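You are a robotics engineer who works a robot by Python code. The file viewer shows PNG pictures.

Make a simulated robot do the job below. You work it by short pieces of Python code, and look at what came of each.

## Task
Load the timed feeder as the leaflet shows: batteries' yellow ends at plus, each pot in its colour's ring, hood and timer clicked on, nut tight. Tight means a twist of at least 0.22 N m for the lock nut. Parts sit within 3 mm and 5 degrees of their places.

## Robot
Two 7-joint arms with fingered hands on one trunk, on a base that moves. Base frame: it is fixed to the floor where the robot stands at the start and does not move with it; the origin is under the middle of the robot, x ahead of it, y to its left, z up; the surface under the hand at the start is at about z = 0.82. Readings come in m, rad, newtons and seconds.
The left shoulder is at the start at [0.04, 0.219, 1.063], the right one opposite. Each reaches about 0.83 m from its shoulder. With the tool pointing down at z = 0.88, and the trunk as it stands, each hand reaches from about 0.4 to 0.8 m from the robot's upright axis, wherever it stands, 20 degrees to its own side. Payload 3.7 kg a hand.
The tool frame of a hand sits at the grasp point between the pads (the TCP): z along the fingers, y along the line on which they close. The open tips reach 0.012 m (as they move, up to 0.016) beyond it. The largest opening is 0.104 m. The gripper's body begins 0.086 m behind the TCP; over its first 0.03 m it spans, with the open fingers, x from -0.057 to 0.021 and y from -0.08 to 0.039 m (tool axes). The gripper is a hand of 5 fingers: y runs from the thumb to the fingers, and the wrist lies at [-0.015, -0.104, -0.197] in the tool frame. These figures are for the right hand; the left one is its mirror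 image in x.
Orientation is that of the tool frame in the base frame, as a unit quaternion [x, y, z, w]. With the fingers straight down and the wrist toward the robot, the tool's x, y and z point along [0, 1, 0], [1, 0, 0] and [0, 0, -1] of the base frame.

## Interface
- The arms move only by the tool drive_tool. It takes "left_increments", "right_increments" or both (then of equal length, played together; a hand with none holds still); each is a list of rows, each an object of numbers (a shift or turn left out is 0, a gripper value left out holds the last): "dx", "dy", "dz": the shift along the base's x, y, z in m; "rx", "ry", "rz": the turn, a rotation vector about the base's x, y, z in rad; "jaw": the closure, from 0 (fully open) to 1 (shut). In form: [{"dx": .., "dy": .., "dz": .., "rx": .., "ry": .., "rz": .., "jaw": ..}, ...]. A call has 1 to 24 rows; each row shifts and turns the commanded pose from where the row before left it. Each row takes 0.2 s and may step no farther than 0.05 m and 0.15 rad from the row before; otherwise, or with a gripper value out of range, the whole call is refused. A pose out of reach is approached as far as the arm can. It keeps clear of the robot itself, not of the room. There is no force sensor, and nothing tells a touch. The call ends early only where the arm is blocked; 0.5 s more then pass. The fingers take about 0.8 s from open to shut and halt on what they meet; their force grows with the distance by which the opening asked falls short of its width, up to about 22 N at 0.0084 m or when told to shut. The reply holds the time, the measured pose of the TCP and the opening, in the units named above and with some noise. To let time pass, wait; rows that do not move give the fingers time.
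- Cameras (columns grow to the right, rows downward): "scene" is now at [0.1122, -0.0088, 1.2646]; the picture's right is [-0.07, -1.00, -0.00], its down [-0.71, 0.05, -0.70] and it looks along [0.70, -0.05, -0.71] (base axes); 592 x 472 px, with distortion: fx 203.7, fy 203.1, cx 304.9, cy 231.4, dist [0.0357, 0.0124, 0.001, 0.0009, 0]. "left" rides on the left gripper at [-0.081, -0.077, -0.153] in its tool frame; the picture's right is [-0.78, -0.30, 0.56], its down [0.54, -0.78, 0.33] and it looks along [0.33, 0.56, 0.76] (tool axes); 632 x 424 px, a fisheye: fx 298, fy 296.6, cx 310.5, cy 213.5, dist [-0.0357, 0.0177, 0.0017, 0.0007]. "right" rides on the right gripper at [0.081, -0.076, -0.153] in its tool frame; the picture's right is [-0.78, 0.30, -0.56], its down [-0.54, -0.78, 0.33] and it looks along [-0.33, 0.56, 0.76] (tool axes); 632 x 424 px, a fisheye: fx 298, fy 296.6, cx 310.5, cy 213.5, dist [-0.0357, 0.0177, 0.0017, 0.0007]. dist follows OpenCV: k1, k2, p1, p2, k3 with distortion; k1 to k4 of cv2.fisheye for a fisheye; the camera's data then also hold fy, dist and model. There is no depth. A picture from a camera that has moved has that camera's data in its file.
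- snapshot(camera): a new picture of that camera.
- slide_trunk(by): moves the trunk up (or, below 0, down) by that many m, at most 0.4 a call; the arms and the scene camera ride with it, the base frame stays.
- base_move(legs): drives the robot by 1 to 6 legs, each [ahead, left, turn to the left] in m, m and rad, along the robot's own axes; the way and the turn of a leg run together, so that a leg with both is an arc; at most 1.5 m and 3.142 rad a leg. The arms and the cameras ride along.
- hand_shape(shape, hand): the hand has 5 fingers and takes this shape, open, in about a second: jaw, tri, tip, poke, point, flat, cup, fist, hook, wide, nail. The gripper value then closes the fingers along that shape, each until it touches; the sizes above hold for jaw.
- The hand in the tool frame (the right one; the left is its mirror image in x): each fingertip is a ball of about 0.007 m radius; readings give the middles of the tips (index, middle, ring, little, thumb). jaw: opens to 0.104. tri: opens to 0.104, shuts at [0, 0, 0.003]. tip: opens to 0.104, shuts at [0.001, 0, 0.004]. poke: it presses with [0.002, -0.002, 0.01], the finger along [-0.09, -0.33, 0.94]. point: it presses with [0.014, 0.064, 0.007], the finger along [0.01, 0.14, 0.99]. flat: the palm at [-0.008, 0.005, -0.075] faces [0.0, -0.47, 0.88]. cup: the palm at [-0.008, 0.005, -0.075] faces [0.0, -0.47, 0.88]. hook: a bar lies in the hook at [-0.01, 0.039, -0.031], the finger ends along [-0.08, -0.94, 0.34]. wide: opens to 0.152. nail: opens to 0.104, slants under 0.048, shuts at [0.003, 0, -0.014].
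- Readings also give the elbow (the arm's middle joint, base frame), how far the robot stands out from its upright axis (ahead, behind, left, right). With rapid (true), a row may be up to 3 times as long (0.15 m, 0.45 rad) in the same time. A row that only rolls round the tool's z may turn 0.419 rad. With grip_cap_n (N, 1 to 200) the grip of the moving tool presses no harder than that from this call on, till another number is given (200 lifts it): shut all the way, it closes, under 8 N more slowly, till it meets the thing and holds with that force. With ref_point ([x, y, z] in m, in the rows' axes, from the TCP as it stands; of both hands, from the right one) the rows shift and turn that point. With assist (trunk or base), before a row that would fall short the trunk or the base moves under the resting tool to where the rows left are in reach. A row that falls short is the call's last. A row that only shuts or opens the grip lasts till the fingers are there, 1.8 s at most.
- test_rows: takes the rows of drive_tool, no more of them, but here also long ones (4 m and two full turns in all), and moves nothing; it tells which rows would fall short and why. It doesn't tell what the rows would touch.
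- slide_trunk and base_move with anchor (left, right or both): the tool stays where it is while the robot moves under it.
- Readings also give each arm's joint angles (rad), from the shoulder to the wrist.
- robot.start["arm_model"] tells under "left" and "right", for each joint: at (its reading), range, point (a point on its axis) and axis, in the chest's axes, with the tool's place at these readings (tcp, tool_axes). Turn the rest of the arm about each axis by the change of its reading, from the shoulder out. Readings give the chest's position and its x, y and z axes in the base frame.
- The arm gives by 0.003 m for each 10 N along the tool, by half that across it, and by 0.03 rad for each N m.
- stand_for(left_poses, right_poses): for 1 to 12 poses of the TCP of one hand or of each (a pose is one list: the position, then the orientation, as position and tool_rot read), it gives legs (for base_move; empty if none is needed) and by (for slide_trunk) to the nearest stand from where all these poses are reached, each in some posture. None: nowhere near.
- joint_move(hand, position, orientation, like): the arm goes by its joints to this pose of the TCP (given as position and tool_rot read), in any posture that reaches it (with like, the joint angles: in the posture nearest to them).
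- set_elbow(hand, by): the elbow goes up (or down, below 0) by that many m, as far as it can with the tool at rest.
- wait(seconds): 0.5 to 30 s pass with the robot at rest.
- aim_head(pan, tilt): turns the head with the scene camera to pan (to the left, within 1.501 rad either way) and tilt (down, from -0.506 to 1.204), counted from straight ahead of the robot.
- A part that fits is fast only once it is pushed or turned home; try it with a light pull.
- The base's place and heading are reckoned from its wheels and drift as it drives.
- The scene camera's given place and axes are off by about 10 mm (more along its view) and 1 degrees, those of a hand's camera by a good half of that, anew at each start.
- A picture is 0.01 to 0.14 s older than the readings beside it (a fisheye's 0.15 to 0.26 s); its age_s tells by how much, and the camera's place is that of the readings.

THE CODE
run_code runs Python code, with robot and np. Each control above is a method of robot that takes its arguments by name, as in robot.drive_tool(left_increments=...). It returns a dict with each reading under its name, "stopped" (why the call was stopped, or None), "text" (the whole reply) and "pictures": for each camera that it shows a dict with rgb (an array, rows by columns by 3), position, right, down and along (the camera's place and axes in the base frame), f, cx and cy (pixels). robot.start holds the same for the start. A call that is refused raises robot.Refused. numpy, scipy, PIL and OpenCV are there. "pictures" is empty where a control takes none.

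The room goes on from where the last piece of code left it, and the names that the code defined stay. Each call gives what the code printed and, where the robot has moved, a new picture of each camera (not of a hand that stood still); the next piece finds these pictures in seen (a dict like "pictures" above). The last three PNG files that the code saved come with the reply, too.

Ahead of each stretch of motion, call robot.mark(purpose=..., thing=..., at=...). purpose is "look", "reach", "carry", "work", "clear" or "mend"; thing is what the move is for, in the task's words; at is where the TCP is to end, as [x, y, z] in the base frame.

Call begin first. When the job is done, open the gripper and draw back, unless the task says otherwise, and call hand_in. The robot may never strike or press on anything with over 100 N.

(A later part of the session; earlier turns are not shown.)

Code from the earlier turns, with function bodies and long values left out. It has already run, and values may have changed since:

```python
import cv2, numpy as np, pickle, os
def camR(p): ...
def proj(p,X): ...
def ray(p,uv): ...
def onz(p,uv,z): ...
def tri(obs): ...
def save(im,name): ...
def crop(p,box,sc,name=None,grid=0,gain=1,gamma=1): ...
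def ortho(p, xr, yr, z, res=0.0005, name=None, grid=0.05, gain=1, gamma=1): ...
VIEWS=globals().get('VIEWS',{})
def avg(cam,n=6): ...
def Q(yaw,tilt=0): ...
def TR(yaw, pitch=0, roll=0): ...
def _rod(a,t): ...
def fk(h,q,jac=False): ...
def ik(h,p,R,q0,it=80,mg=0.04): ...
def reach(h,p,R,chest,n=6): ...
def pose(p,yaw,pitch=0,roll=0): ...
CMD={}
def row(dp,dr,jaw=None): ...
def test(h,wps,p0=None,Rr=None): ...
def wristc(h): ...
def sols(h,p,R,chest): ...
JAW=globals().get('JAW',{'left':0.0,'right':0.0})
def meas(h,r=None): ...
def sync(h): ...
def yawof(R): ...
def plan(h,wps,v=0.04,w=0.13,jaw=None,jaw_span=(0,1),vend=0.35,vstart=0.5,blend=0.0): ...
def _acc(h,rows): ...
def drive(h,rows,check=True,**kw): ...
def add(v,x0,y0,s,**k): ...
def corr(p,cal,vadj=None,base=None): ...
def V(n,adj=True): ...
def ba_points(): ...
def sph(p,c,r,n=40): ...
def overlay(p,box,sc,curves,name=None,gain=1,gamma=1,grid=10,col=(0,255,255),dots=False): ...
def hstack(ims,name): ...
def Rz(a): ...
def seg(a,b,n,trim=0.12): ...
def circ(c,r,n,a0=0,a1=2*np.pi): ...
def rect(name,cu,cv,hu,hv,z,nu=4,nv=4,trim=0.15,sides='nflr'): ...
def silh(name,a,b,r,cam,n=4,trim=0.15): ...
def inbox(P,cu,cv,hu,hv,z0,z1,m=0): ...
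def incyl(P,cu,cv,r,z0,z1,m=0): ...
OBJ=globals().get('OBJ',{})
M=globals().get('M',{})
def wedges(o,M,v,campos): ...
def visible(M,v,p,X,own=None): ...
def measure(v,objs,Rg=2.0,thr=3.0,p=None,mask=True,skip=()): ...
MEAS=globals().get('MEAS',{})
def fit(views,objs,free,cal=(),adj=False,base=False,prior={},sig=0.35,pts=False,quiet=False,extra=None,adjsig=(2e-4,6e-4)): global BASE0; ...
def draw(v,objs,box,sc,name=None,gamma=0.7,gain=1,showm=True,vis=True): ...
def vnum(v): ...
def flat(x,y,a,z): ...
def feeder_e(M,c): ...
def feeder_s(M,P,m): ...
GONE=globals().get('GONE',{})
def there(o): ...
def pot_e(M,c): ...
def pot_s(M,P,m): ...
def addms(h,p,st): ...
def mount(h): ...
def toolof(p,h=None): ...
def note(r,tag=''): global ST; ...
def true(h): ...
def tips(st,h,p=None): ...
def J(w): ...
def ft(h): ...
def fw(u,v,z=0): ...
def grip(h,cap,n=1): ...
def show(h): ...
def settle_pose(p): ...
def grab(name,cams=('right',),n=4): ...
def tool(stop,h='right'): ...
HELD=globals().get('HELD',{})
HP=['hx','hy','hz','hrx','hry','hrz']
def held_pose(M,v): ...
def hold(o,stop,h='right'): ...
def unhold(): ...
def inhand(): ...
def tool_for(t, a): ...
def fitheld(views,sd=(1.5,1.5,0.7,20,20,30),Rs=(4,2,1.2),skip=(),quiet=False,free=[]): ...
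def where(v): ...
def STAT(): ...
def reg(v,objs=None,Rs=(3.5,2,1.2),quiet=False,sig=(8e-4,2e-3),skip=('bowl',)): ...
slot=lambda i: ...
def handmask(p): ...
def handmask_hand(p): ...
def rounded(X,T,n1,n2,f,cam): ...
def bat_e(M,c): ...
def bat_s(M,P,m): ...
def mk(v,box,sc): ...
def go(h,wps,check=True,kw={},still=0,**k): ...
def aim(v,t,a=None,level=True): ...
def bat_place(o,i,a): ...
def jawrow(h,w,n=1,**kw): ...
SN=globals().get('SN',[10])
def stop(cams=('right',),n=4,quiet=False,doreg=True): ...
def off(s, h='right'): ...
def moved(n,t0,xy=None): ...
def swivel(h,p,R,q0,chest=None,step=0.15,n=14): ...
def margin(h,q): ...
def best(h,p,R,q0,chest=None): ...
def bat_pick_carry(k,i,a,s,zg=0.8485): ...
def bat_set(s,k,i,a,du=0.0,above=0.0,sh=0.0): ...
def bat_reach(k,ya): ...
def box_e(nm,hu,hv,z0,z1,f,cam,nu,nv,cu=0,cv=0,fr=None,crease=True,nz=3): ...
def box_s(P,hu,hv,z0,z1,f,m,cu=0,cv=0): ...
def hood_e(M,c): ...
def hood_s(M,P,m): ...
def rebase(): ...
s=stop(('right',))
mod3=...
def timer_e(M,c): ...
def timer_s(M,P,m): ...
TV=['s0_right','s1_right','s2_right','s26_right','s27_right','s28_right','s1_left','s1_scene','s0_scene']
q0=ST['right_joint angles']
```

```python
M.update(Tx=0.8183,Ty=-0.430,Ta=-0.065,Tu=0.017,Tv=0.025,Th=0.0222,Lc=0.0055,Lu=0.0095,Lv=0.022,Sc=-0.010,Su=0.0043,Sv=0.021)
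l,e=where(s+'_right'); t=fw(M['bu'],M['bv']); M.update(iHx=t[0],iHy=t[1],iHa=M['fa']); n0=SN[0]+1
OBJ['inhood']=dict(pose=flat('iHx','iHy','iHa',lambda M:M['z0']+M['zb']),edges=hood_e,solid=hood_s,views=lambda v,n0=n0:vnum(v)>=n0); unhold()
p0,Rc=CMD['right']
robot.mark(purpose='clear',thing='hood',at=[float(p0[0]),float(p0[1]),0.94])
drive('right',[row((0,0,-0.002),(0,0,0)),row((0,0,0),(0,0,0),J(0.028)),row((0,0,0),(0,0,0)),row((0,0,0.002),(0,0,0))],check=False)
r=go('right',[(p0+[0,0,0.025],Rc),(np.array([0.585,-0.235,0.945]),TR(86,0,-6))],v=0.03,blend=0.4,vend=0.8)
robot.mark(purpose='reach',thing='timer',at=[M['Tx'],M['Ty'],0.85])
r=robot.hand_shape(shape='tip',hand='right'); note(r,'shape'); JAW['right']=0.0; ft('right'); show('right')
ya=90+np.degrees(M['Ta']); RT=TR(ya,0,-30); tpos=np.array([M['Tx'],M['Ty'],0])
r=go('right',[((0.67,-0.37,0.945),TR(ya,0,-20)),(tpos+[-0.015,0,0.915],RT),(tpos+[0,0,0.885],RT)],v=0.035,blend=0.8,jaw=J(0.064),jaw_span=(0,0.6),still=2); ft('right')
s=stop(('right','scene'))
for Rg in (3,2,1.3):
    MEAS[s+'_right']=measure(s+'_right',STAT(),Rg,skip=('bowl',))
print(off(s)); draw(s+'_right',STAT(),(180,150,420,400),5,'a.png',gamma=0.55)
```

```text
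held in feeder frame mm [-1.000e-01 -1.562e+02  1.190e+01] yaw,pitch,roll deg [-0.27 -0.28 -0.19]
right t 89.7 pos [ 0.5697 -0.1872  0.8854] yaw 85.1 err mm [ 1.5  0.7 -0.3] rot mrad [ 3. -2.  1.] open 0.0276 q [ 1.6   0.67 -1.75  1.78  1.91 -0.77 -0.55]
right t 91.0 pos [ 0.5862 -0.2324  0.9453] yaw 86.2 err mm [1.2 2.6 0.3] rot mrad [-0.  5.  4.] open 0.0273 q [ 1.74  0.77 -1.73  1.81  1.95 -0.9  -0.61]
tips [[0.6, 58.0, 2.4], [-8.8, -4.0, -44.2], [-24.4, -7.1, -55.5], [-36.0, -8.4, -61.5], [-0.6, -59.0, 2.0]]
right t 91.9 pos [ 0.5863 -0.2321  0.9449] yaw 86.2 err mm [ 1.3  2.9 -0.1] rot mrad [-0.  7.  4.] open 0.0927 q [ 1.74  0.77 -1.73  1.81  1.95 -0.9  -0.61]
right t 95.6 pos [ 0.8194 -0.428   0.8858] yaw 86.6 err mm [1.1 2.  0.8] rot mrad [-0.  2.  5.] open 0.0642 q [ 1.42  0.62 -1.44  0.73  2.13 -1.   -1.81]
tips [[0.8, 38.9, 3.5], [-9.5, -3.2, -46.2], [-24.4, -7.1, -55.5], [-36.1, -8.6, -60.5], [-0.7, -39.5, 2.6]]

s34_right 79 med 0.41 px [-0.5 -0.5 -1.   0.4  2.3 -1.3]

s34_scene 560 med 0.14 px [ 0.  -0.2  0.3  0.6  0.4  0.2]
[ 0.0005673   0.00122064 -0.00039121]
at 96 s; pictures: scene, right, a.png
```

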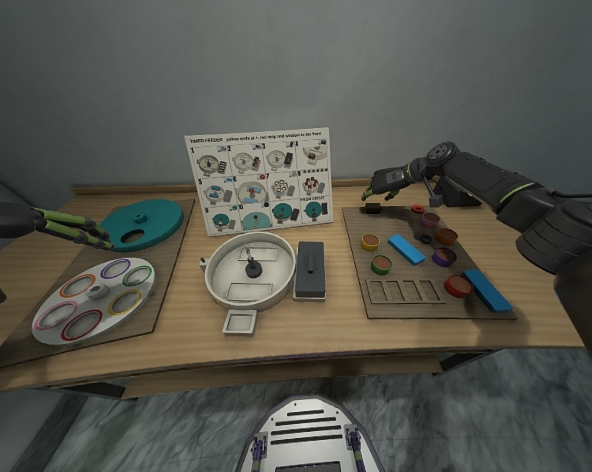

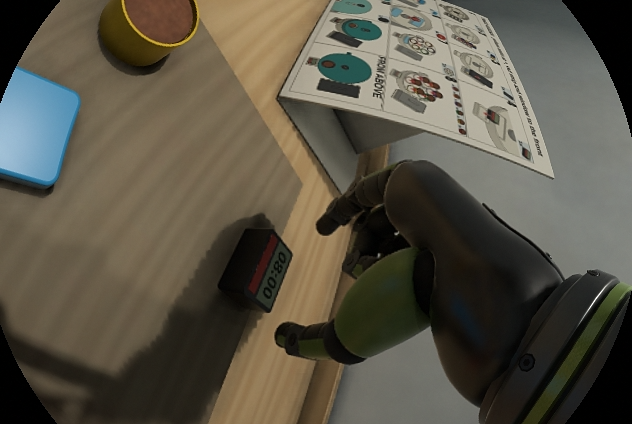

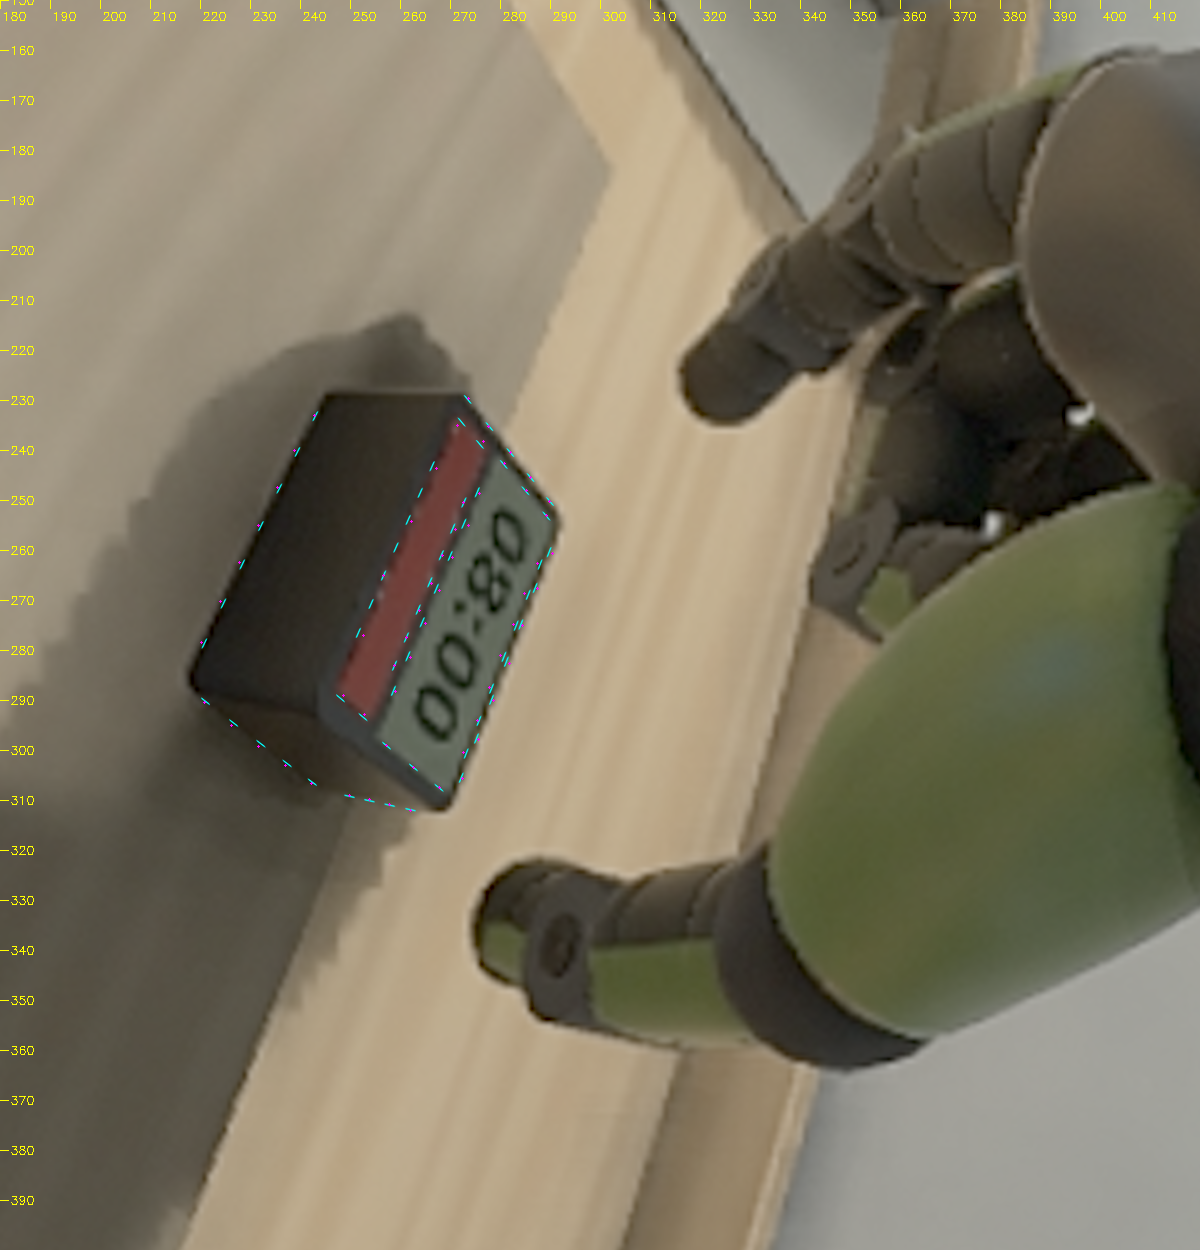

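```python
TV=['s0_right','s1_right','s26_right','s27_right','s28_right','s34_right']
for Rg in (1.3,1.0):
    for v in TV: MEAS[v]=measure(v,STAT(),Rg,skip=('bowl',)+(('lcd.f','lcd.n','red.f','ttf') if v in('s0_right','s1_right') else ()))
    fit(TV,STAT(),['Tx','Ty','Ta','Th','Lc','Lu','Lv','Sc','Su','Sv','Tu','Tv'],quiet=Rg>1.1,adj=True,adjsig=(7e-4,2e-3),prior={'Tu':(0.017,2e-4),'Tv':(0.025,2e-4)})
print(off(s))
ya=90+np.degrees(M['Ta']); RT=TR(ya-0.3,0,-30)
g=np.array([M['Tx'],M['Ty'],M['z0']+M['zm']+0.0165])-RT.apply([0,0,0.003])-off(s)*[0.9,0.9,0.5]
r=go('right',[(g,RT)],v=0.014,jaw=J(0.058)); ft('right')
grip('right',14)
s=stop(); GONE['timer']=SN[0]+1
hold('timer',s); fitheld([s+'_right'],sd=(1,1,0.5,10,10,40),Rs=(2.5,1.5,1)); rebase(); print(np.round(HELD['t']*1000,1))
draw(s+'_right',list(OBJ),(230,190,400,360),6,'a.png',gamma=0.55)
```

```text
Tx 818.1(0.1), Ty -429.9(0.1), Ta -70.4(3.4), Th 23.2(0.2), Lc 5.1(0.1), Lu 9.1(0.1), Lv 22.0(0.1), Sc -10.9(0.1), Su 4.9(0.1), Sv 20.8(0.1), Tu 16.9(0.1), Tv 24.8(0.1)
s0_right 821 med 0.13 px [-0.1 -0.4  1.3  0.1  0.7 -0. ]
s1_right 752 med 0.19 px [ 0.4  0.1  0.6  0.9  3.3 -0.2]
s26_right 183 med 0.23 px [-0.5 -0.6  0.9  2.9  4.7  2.9]
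s27_right 104 med 0.21 px [-0.2 -0.5  0.6 -0.6  0.4 -3.7]
s28_right 118 med 0.23 px [-0.4 -0.8 -1.2  4.4 -0.4 -2. ]
s34_right 77 med 0.16 px [-0.5 -0.3 -0.9 -0.1  0.2 -0.1]
[ 5.94432150e-04  1.54521903e-03 -6.76394412e-05]
right t 97.0 pos [ 0.8162 -0.4314  0.8503] yaw 85.5 err mm [ 0.1 -0.2  2.2] rot mrad [-4.  1. -2.] open 0.0575 q [ 1.36  0.61 -1.47  0.72  2.17 -0.94 -1.85]
tips [[0.9, 35.4, 4.3], [-9.5, -3.2, -46.2], [-25.5, -7.2, -55.9], [-36.8, -8.0, -61.5], [-0.1, -36.6, 2.8]]
right t 98.3 pos [ 0.8163 -0.4314  0.8505] yaw 85.6 err mm [ 0.2 -0.2  2.4] rot mrad [-2.  1. -2.] open 0.0442 q [ 1.36  0.61 -1.46  0.72  2.17 -0.94 -1.85]
tips [[0.9, 28.9, 4.1], [-8.3, -4.6, -52.8], [-25.6, -6.2, -60.3], [-36.0, -8.1, -65.9], [-0.6, -29.7, 3.2]]

s35_right 57 med 0.19 px [ 0.3  1.7 -1.1  1.3  1.2  1.4]
in hand [ 8.3 -0.7 17.9]
hx -0.0(0.3), hy -0.2(0.3), hz -0.2(0.4), hrx 3.1(8.0), hry -3.3(6.5), hrz -1.2(9.9)
s35_right 47 med 0.19 px 
[ 8.3 -0.9 17.7]
at 98 s; pictures: scene, right, a.png
```

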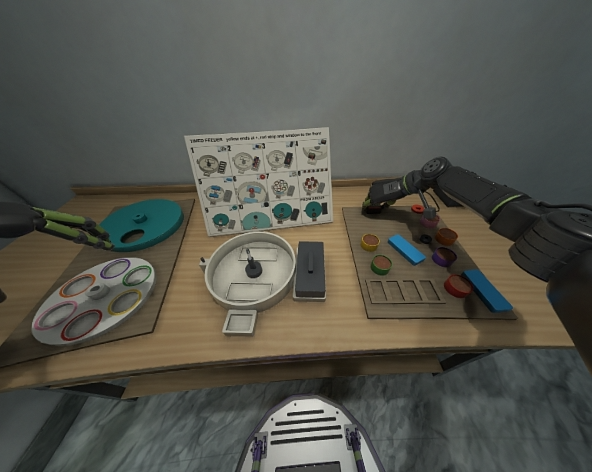

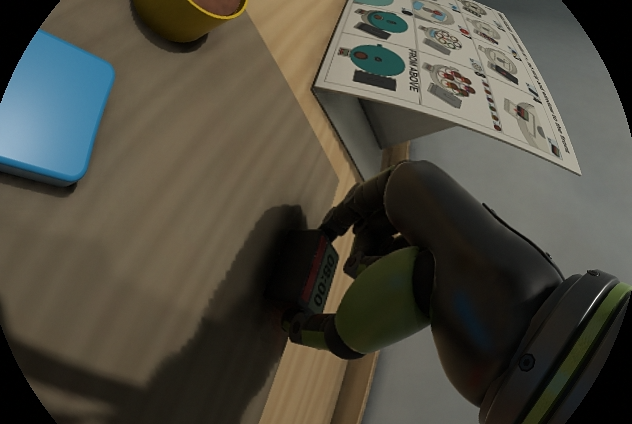

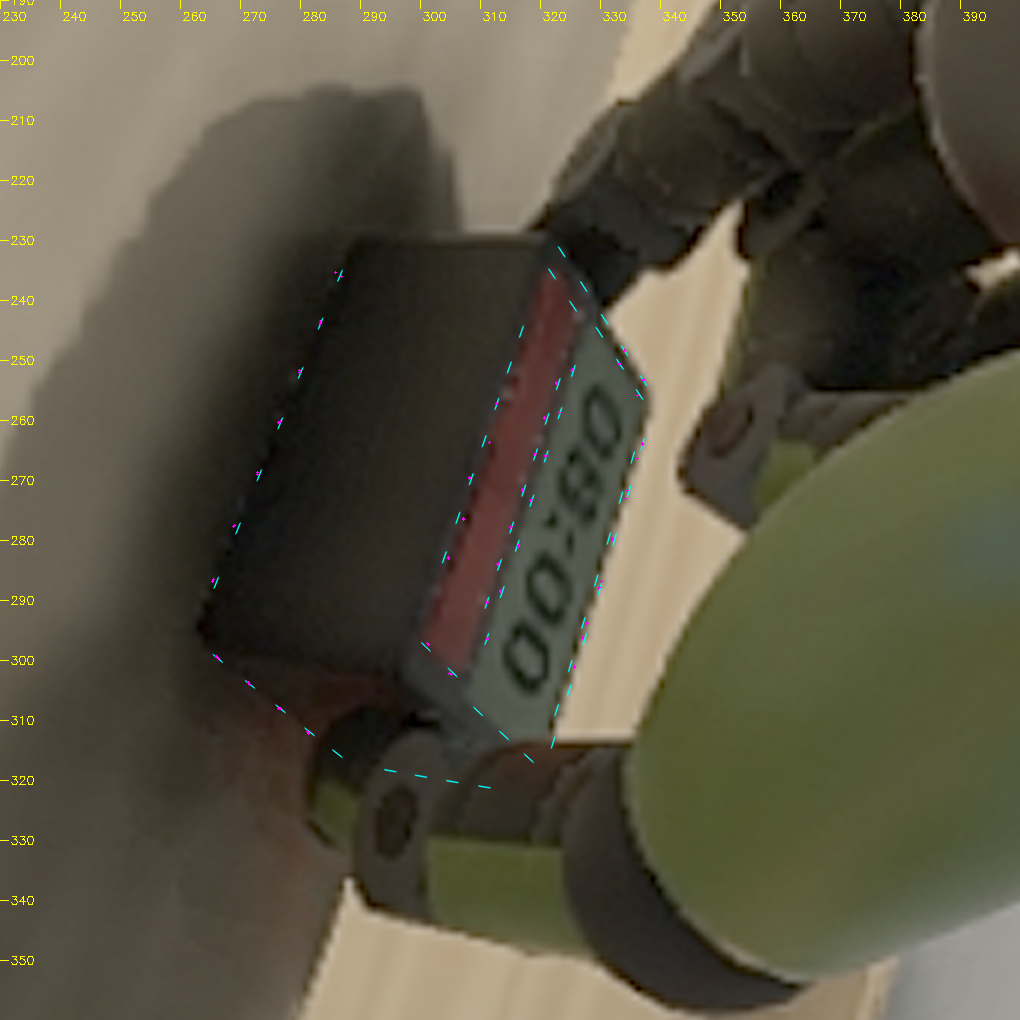

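```python
tp,tR=tool_for(fw(M['tu'],M['tv'],M['zt']+0.005),M['fa']); print(tp,yawof(tR))
d=np.array([0.0008,0.0018,0.0005]); tp=tp-d
robot.mark(purpose='carry',thing='timer',at=[float(x) for x in tp-[0,0,0.012]])
p0,Rc=CMD['right']
r=go('right',[(p0+[-0.002,0,0.03],Rc)],v=0.016,vend=0.8); ft('right')
if ST['right_opening']>0.04:
    r=go('right',[(p0+[-0.04,0.01,0.085],Rc),((0.58,-0.30,0.94),Rc),((0.46,-0.12,0.93),tR),(np.r_[tp[:2],0.90],tR),(tp,tR)],v=0.036,blend=0.9,still=2); ft('right')
    s=stop(('right','scene')); fitheld([s+'_right'],sd=(1,1,1,15,60,20)); where(s+'_right'); print(off(s))
    draw(s+'_right',list(OBJ),(200,170,400,380),5.5,'a.png',gamma=0.55)
```

```text
[ 0.44199206 -0.01476426  0.8658112 ] 84.22005288757977
right t 99.5 pos [ 0.8144 -0.4299  0.8797] yaw 85.5 err mm [0.3 1.3 1.6] rot mrad [-4.  1. -2.] open 0.0437 q [ 1.41  0.65 -1.46  0.78  2.14 -0.97 -1.78]
tips [[0.9, 28.9, 4.1], [-8.9, -3.1, -58.6], [-25.4, -5.1, -65.6], [-36.9, -5.5, -70.9], [-0.6, -29.7, 3.2]]
right t 103.9 pos [ 0.4422 -0.015   0.8676] yaw 84.7 err mm [1.  1.6 2.3] rot mrad [-2.  3.  8.] open 0.0435 q [ 1.45  0.06 -1.78  2.16  0.56 -1.24  0.65]
tips [[0.9, 28.9, 4.1], [-8.8, -2.2, -58.9], [-25.4, -5.1, -65.6], [-36.9, -5.5, -70.9], [0.0, -31.5, 3.9]]

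s36_right 61 med 0.25 px [-0.8 -0.7  0.4 -1.2  1.1  2.6]

s36_scene 135 med 0.08 px [ 0.   0.2  0.1 -0.6  0.2  0.7]
hx 1.5(0.4), hy -0.3(0.3), hz -0.7(0.6), hrx -1.6(9.3), hry 44.5(7.9), hrz 7.9(8.7)
s36_right 50 med 0.29 px 
held in feeder frame mm [-145.1   -1.1   20.2] yaw,pitch,roll deg [0.29 2.81 0.08]
[-0.00065398  0.00131919  0.00148487]
at 104 s; pictures: scene, right, a.png
```

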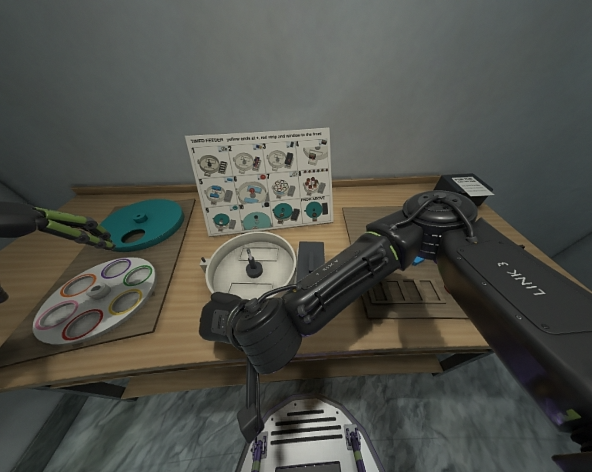

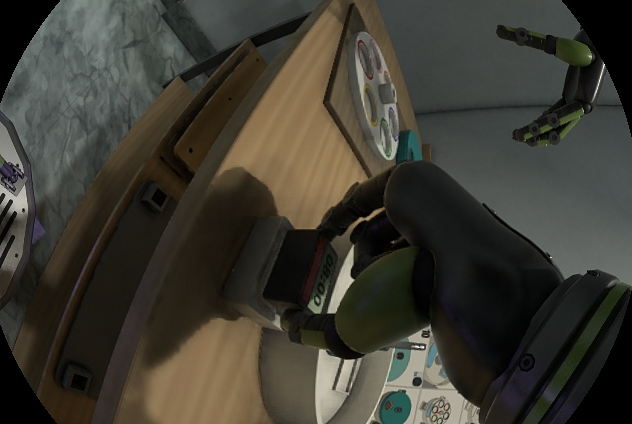

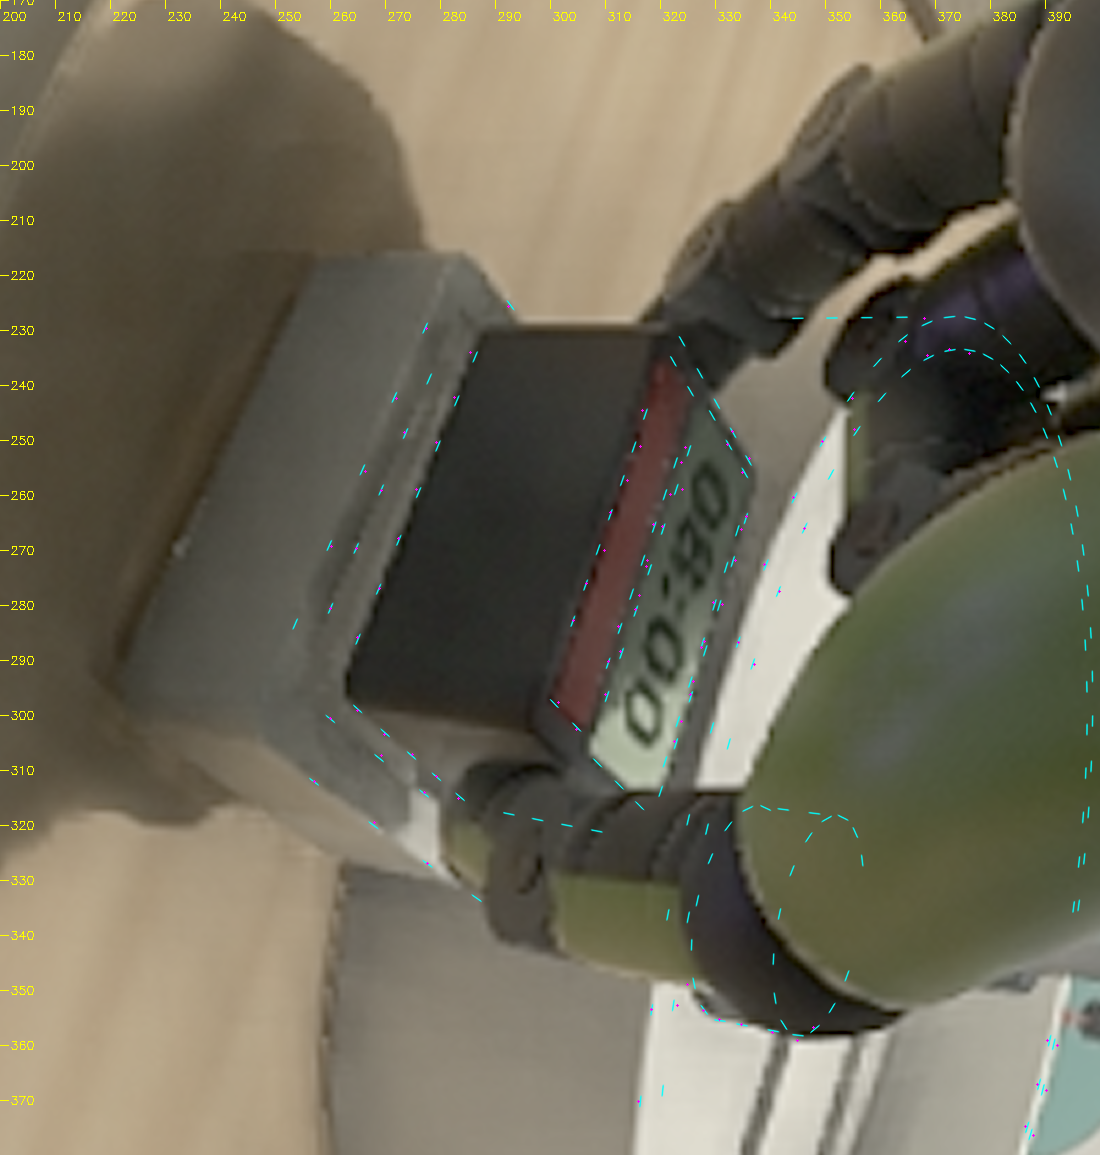

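```python
grab(s,('left',),6); reg(s+'_left')
hstack([draw('s23_right',['feeder'],(0,205,100,345),6),draw('s29_right',['feeder'],(172,50,262,130),9)],'a.png')
for k in HP: M[k]=0.
draw(s+'_left',list(OBJ),(420,40,560,180),8,'b.png')
```

```text
s36_left 216 med 0.21 px [ 0.3  0.3 -0.1 -1.8  0.5  0.1]
at 104 s; pictures: a.png, b.png
```

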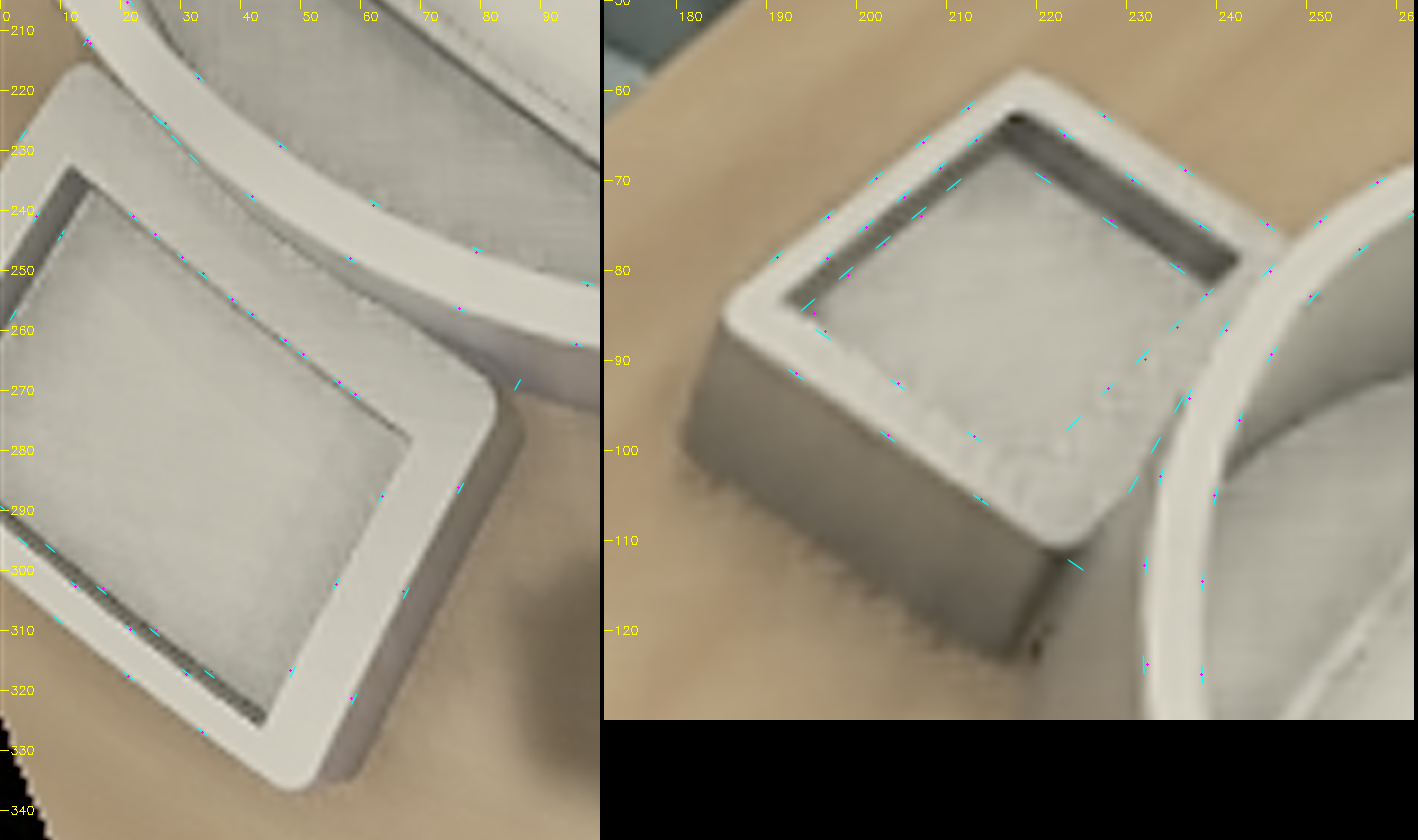

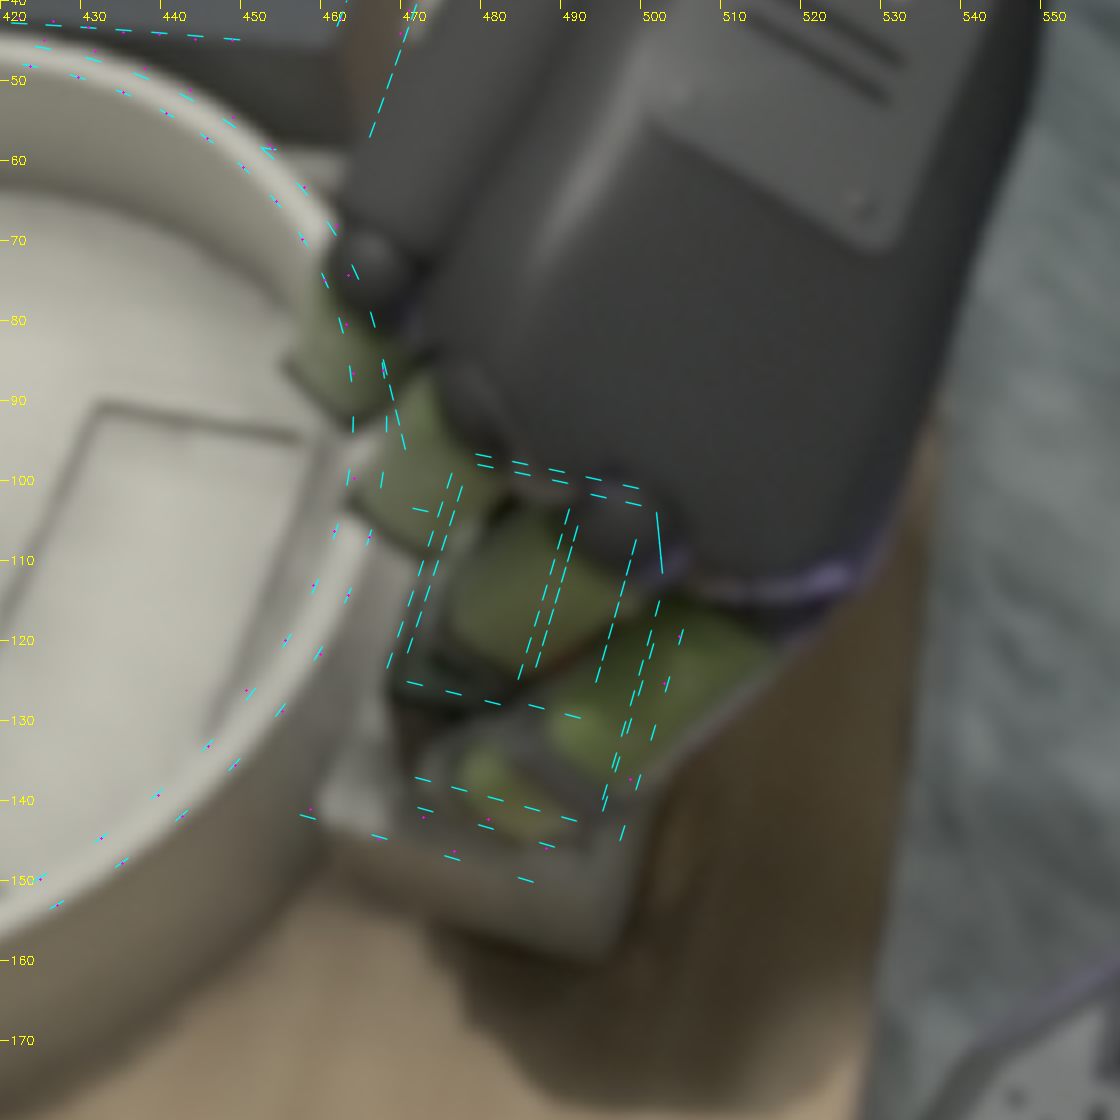

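```python
mod4=r'''
def feeder_e(M,c):
    E={}
    E['rimo']=circ((0,0,M['Hr']),M['Ro'],90); E['rimi']=circ((0,0,M['Hr']),M['Ri'],90)
    for i in range(4):
        u=M['bu']+(i-1.5)*M['bp']
        E.update(rect('pt%d'%i,u,M['bv'],M['pw'],M['pl'],M['zw'],3,5,0.2))
        E.update(rect('pf%d'%i,u,M['bv'],M['pw'],M['pl'],M['zb'],3,5,0.2))
    E.update(rect('fo',M['bu'],M['bv'],M['fu'],M['fv'],M['zw'],12,5,0.1)); E.update(rect('fb',M['bu'],M['bv'],M['fu'],M['fv'],M['zb'],12,5,0.1))
    B=box_e('to',M['tohu'],M['tohv'],M['ztab'],M['zt'],0.0005,c,8,10,cu=M['tou'],cv=M['tv'],fr=M['tor'],nz=5)
    E.update({k:v for k,v in B.items() if k not in('totf','tobf','tocf','tov0','tov1')})
    E.update(rect('ti',M['tu'],M['tv'],M['thu'],M['thv'],M['zt'],6,8,0.12)); E.update(rect('tf',M['tu'],M['tv'],M['thu'],M['thv'],M['ztf'],6,8,0.12))
    E['hubt']=circ((0,0,M['zh']),M['rh'],24); E['hubb']=circ((0,0,M['zf']),M['rh'],24); E.update(silh('hub',(0,0,M['zf']),(0,0,M['zh']),M['rh'],c,3,0.3))
    return E
def feeder_s(M,P,m):
    r=np.hypot(P[...,0],P[...,1]); z=P[...,2]; k=(M['Hr']-z)*M['taper']
    s=(r<M['Ro']-k+m)&(r>M['Ri']-k-m)&(z<M['Hr']+m)
    b=inbox(P,M['bu'],M['bv'],M['fu'],M['fv'],0,M['zw'],m)
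    for i in range(4): b&=~inbox(P,M['bu']+(i-1.5)*M['bp'],M['bv'],M['pw'],M['pl'],M['zb'],1,-m)
    t=inbox(P,M['tou'],M['tv'],M['tohu'],M['tohv'],M['ztab'],M['zt'],m)
    t&=np.hypot(np.maximum(abs(P[...,0]-M['tou'])-M['tohu']+M['tor'],0),np.maximum(abs(P[...,1]-M['tv'])-M['tohv']+M['tor'],0))<M['tor']+m
    t&=~inbox(P,M['tu'],M['tv'],M['thu'],M['thv'],M['ztf'],1,-m)
    return s|b|t|incyl(P,0,0,M['rh'],0,M['zh'],m)|incyl(P,0,0,0.006,M['zh']+0.002,0.1,m)
OBJ['feeder'].update(edges=feeder_e,solid=feeder_s)
'''
exec(mod4)
M.update(ztab=-0.005,tor=0.004,taper=0.05,tou=-0.139,tohu=0.025,ztf=0.008)
for v in MEAS: MEAS[v]=[m for m in MEAS[v] if m[0]!='feeder']
FV=['s0_right','s2_right','s5_right','s8_right','s9_right','s19_right','s21_right','s23_right','s24_right','s25_right','s29_right','s30_right','s31_right','s0_left','s2_left','s2_scene','s26_scene']
for v in FV: reg(v,quiet=True,Rs=(1.5,))
FP2=['Ro','Ri','tv','tohv','tohu','zt','tu','thu','thv','ztf','ztab','tor','zh','rh','zf','bu','bv']
for Rg in (2.5,1.3):
    for v in FV: MEAS[v]=measure(v,STAT(),Rg)
    fit(FV,STAT(),FP2,adj=True,adjsig=(8e-4,2e-3),quiet=Rg>2)
for k in HP: M[k]=0.
reg(s+'_right',Rs=(3,2,1.3)); where(s+'_right')
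fitheld([s+'_right'],sd=(0.4,0.4,0.4,6,15,8),Rs=(1.5,1)); where(s+'_right')
draw(s+'_right',list(OBJ),(200,170,400,380),5.5,'a.png',gamma=0.55)
```

```text
Ro 115.7(0.0), Ri 110.0(0.0), tv 0.2(0.1), tohv 33.0(0.0), tohu 24.9(0.0), zt 14.2(0.1), tu -141.8(0.0), thu 17.6(0.0), thv 25.8(0.1), ztf 6.4(0.1), ztab -7.4(0.1), tor 4.1(0.2), zh 16.2(0.1), rh 21.8(0.0), zf -0.6(0.1), bu -0.1(0.0), bv -155.7(0.0)
s0_right 956 med 0.13 px [-0.1 -0.2  1.3 -0.2  0.6 -0.3]
s2_right 679 med 0.18 px [ 0.3  0.7  0.3 -0.4  0.2 -0.1]
s5_right 507 med 0.18 px [ 0.1  0.9  0.5  0.   2.1 -0.9]
s8_right 326 med 0.18 px [-0.  -0.9 -0.4  1.6  0.1  0.1]
s9_right 284 med 0.18 px [-0.2  0.4 -0.8  1.4 -0.2  0.5]
s19_right 362 med 0.18 px [-0.1 -0.1 -0.7 -0.2  0.9  0.5]
s21_right 514 med 0.21 px [ 0.2 -0.   0.8 -2.9  1.5 -0.6]
s23_right 416 med 0.19 px [-0.3  0.1  0.2  0.5  0.4  2.5]
s24_right 383 med 0.20 px [-0.1  0.4  2.4 -0.2  3.2  2. ]
s25_right 413 med 0.22 px [-0.   0.6 -0.4 -1.3 -0.6  0.1]
s29_right 271 med 0.13 px [-0.1 -0.9  0.4 -1.1  2.4  1.1]
s30_right 246 med 0.13 px [ 0.6 -0.8  0.4 -0.8  1.   0.7]
s31_right 261 med 0.15 px [ 0.5 -0.8  0.7 -0.3  0.5 -0.6]
s0_left 866 med 0.20 px [-0.   0.4 -0.3 -1.3  0.2 -0.4]
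s2_left 433 med 0.20 px [ 0.1  0.2 -0.1  0.4 -1.9 -1.3]
s2_scene 901 med 0.13 px [-0.   0.4  0.1 -0.1  0.2 -0.2]
s26_scene 1022 med 0.16 px [-0.5  0.4  0.  -0.2 -0.7 -0.4]

s36_right 142 med 0.23 px [-0.5 -0.4  0.2 -1.2  0.9  1.7]
held in feeder frame mm [-143.2   -0.5   20.2] yaw,pitch,roll deg [ 0.58  0.25 -0.22]
hx 0.6(0.2), hy -0.1(0.2), hz 0.2(0.3), hrx 1.3(5.3), hry 9.8(7.1), hrz 1.6(6.0)
s36_right 47 med 0.25 px 
held in feeder frame mm [-143.6   -0.7   19.7] yaw,pitch,roll deg [ 0.47  0.81 -0.24]
at 104 s; pictures: a.png
```

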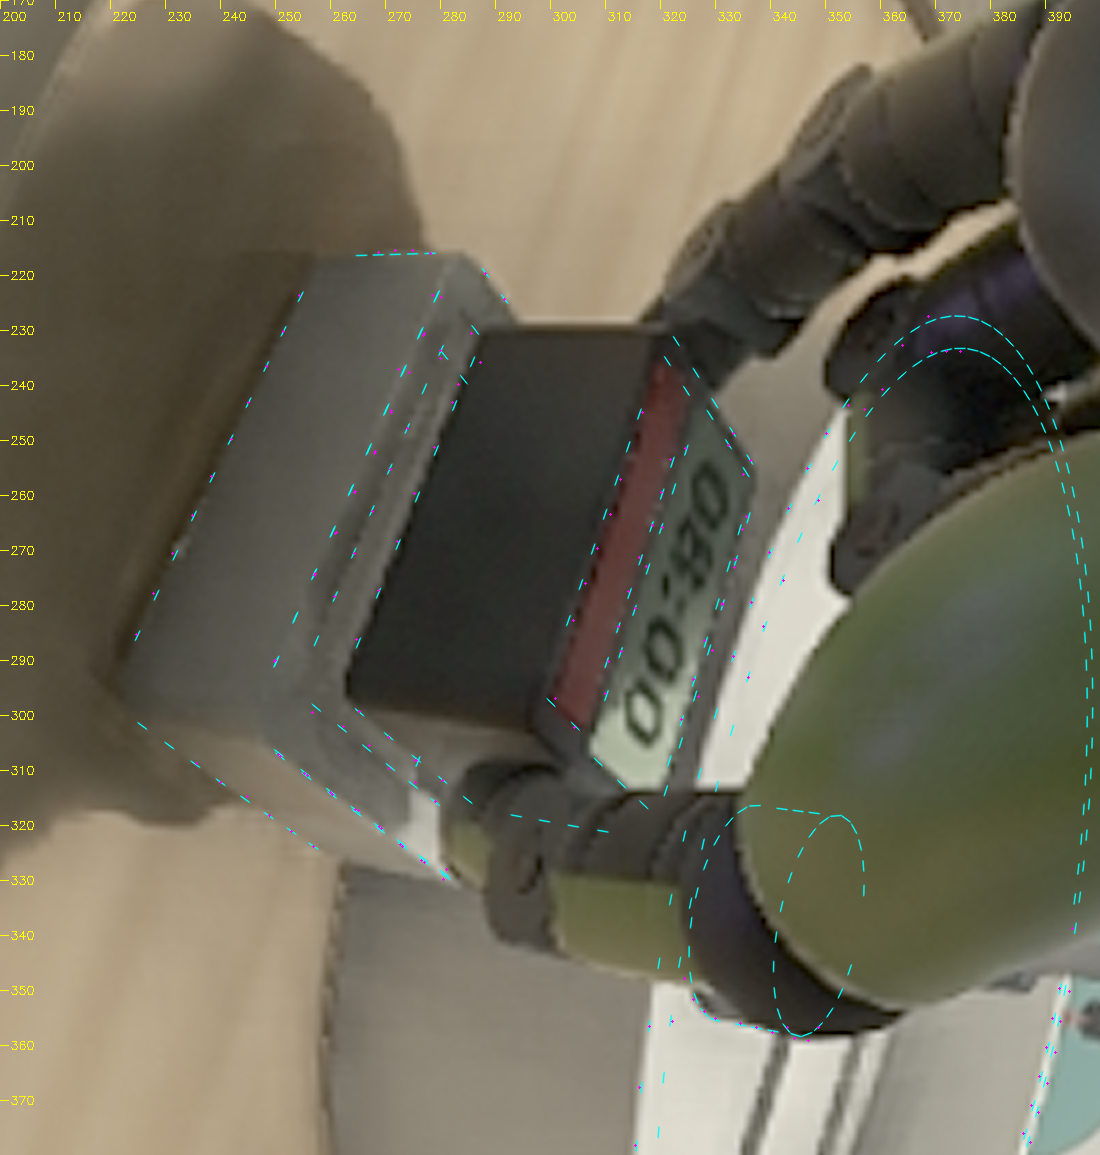

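```python
tp,tR=aim(s+'_right',fw(M['tu'],M['tv'],0.017),M['fa'],level=False); print(tp-CMD['right'][0])
r=go('right',[(tp,tR),(tp-[0,0,0.0075],tR)],v=0.003,w=0.025,still=2); ft('right')
s=stop(('right',)); fitheld([s+'_right'],sd=(0.6,0.6,0.6,10,30,10),Rs=(2.5,1.5,1)); where(s+'_right'); print(off(s))
draw(s+'_right',list(OBJ),(200,170,400,380),5.5,'a.png',gamma=0.55)
```

```text
[ 0.00191411  0.00067328 -0.0027048 ]
right t 105.6 pos [ 0.4434 -0.0147  0.8591] yaw 84.2 err mm [0.3 1.2 4. ] rot mrad [-0. -1.  8.] open 0.0432 q [ 1.44  0.06 -1.79  2.14  0.53 -1.24  0.65]
tips [[1.0, 27.3, 3.2], [-8.8, -2.2, -58.9], [-25.4, -5.1, -65.6], [-36.9, -5.5, -70.9], [0.0, -31.5, 3.9]]

s37_right 127 med 0.32 px [-1.3 -0.7 -0.1 -0.7 -1.1  1.7]
hx 0.5(0.3), hy 0.3(0.3), hz 0.4(0.5), hrx -0.2(7.3), hry 52.6(7.4), hrz 2.5(7.6)
s37_right 42 med 0.18 px 
held in feeder frame mm [-142.2    0.2   12.4] yaw,pitch,roll deg [-0.03  2.95  0.02]
[-0.00112875  0.00113157  0.00434   ]
at 106 s; pictures: scene, right, a.png
```

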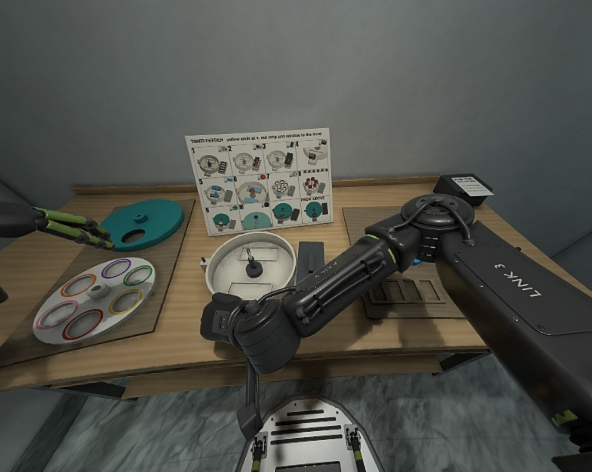

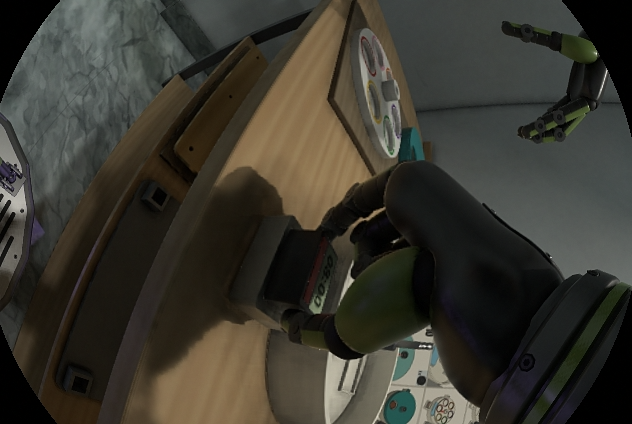

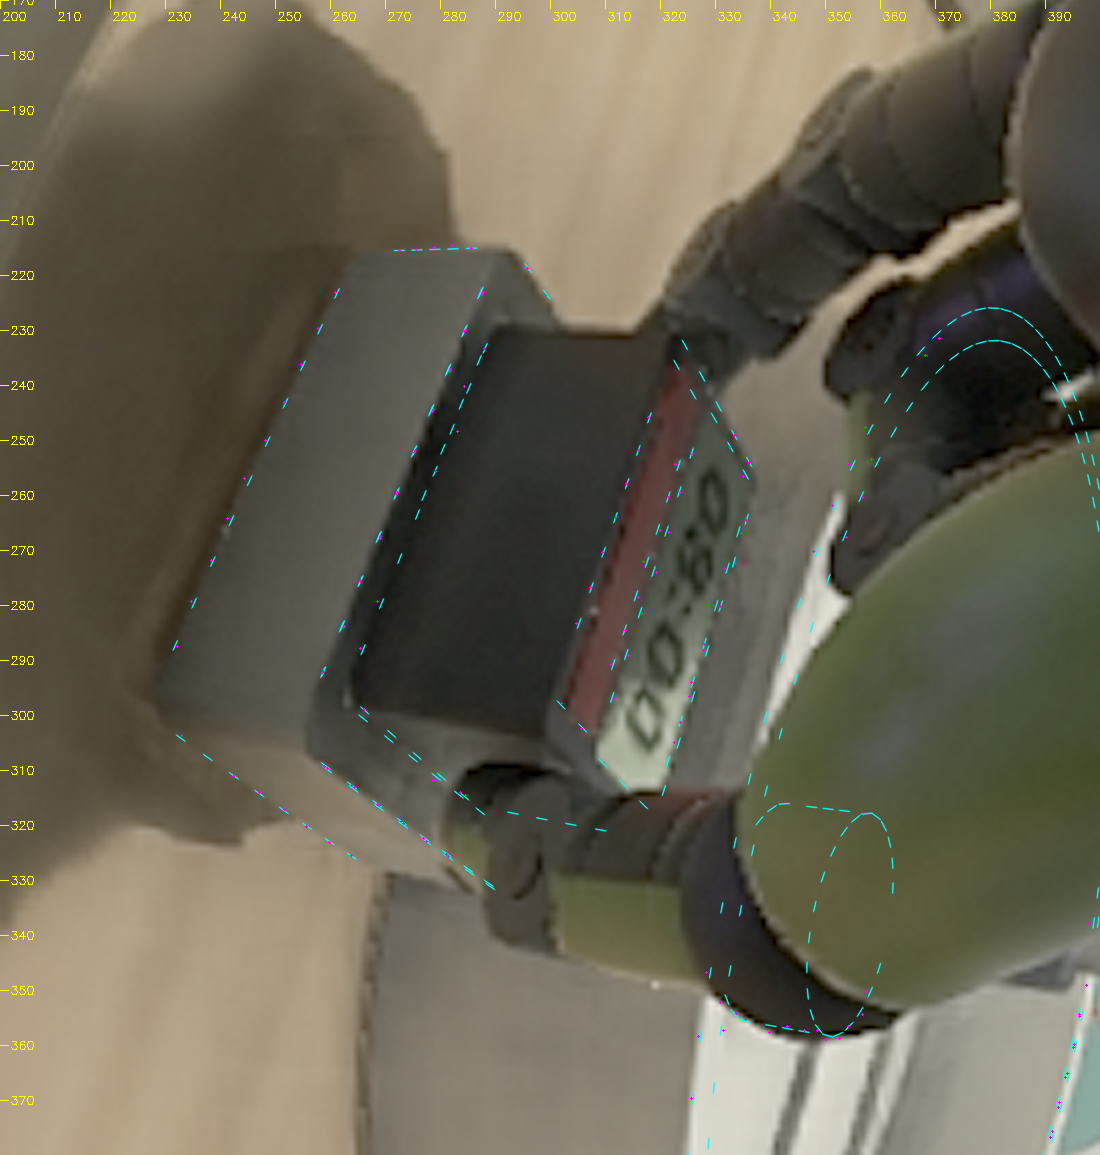

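```python
U=Rz(M['fa'])@[1,0,0]
r=drive('right',[row(U*0.0008+[0,0,0.002],(0,0,0)),row(U*0.0009,(0,0,0)),row((0,0,-0.002),(0,0,0)),row((0,0,-0.002),(0,0,0))]+[row((0,0,0),(0,0,0))]*2); ft('right')
s=stop(('right',)); fitheld([s+'_right'],sd=(0.6,0.6,0.6,10,40,10),Rs=(2.5,1.5,1)); where(s+'_right'); print(off(s))
draw(s+'_right',list(OBJ),(200,170,400,380),5.5,'a.png',gamma=0.55)
```

```text
right t 107.0 pos [ 0.4449 -0.0146  0.8591] yaw 84.0 err mm [0.1 1.5 6. ] rot mrad [-1.  3.  4.] open 0.0433 q [ 1.43  0.06 -1.79  2.14  0.53 -1.23  0.65]
tips [[0.5, 29.0, 3.5], [-8.8, -2.2, -58.9], [-25.4, -5.1, -65.6], [-36.9, -5.5, -70.9], [0.0, -31.5, 3.9]]

s38_right 108 med 0.30 px [ 0.  -0.7 -1.5  3.8 -1.3 -0.7]
hx 0.4(0.3), hy 0.0(0.3), hz 0.2(0.5), hrx 0.3(7.9), hry 94.9(7.6), hrz 2.1(7.7)
s38_right 45 med 0.25 px 
held in feeder frame mm [-139.5    0.2   11.1] yaw,pitch,roll deg [-0.25  5.5   0.26]
[-4.00306179e-05  1.16512181e-03  4.93155278e-03]
at 107 s; pictures: scene, a.png
```

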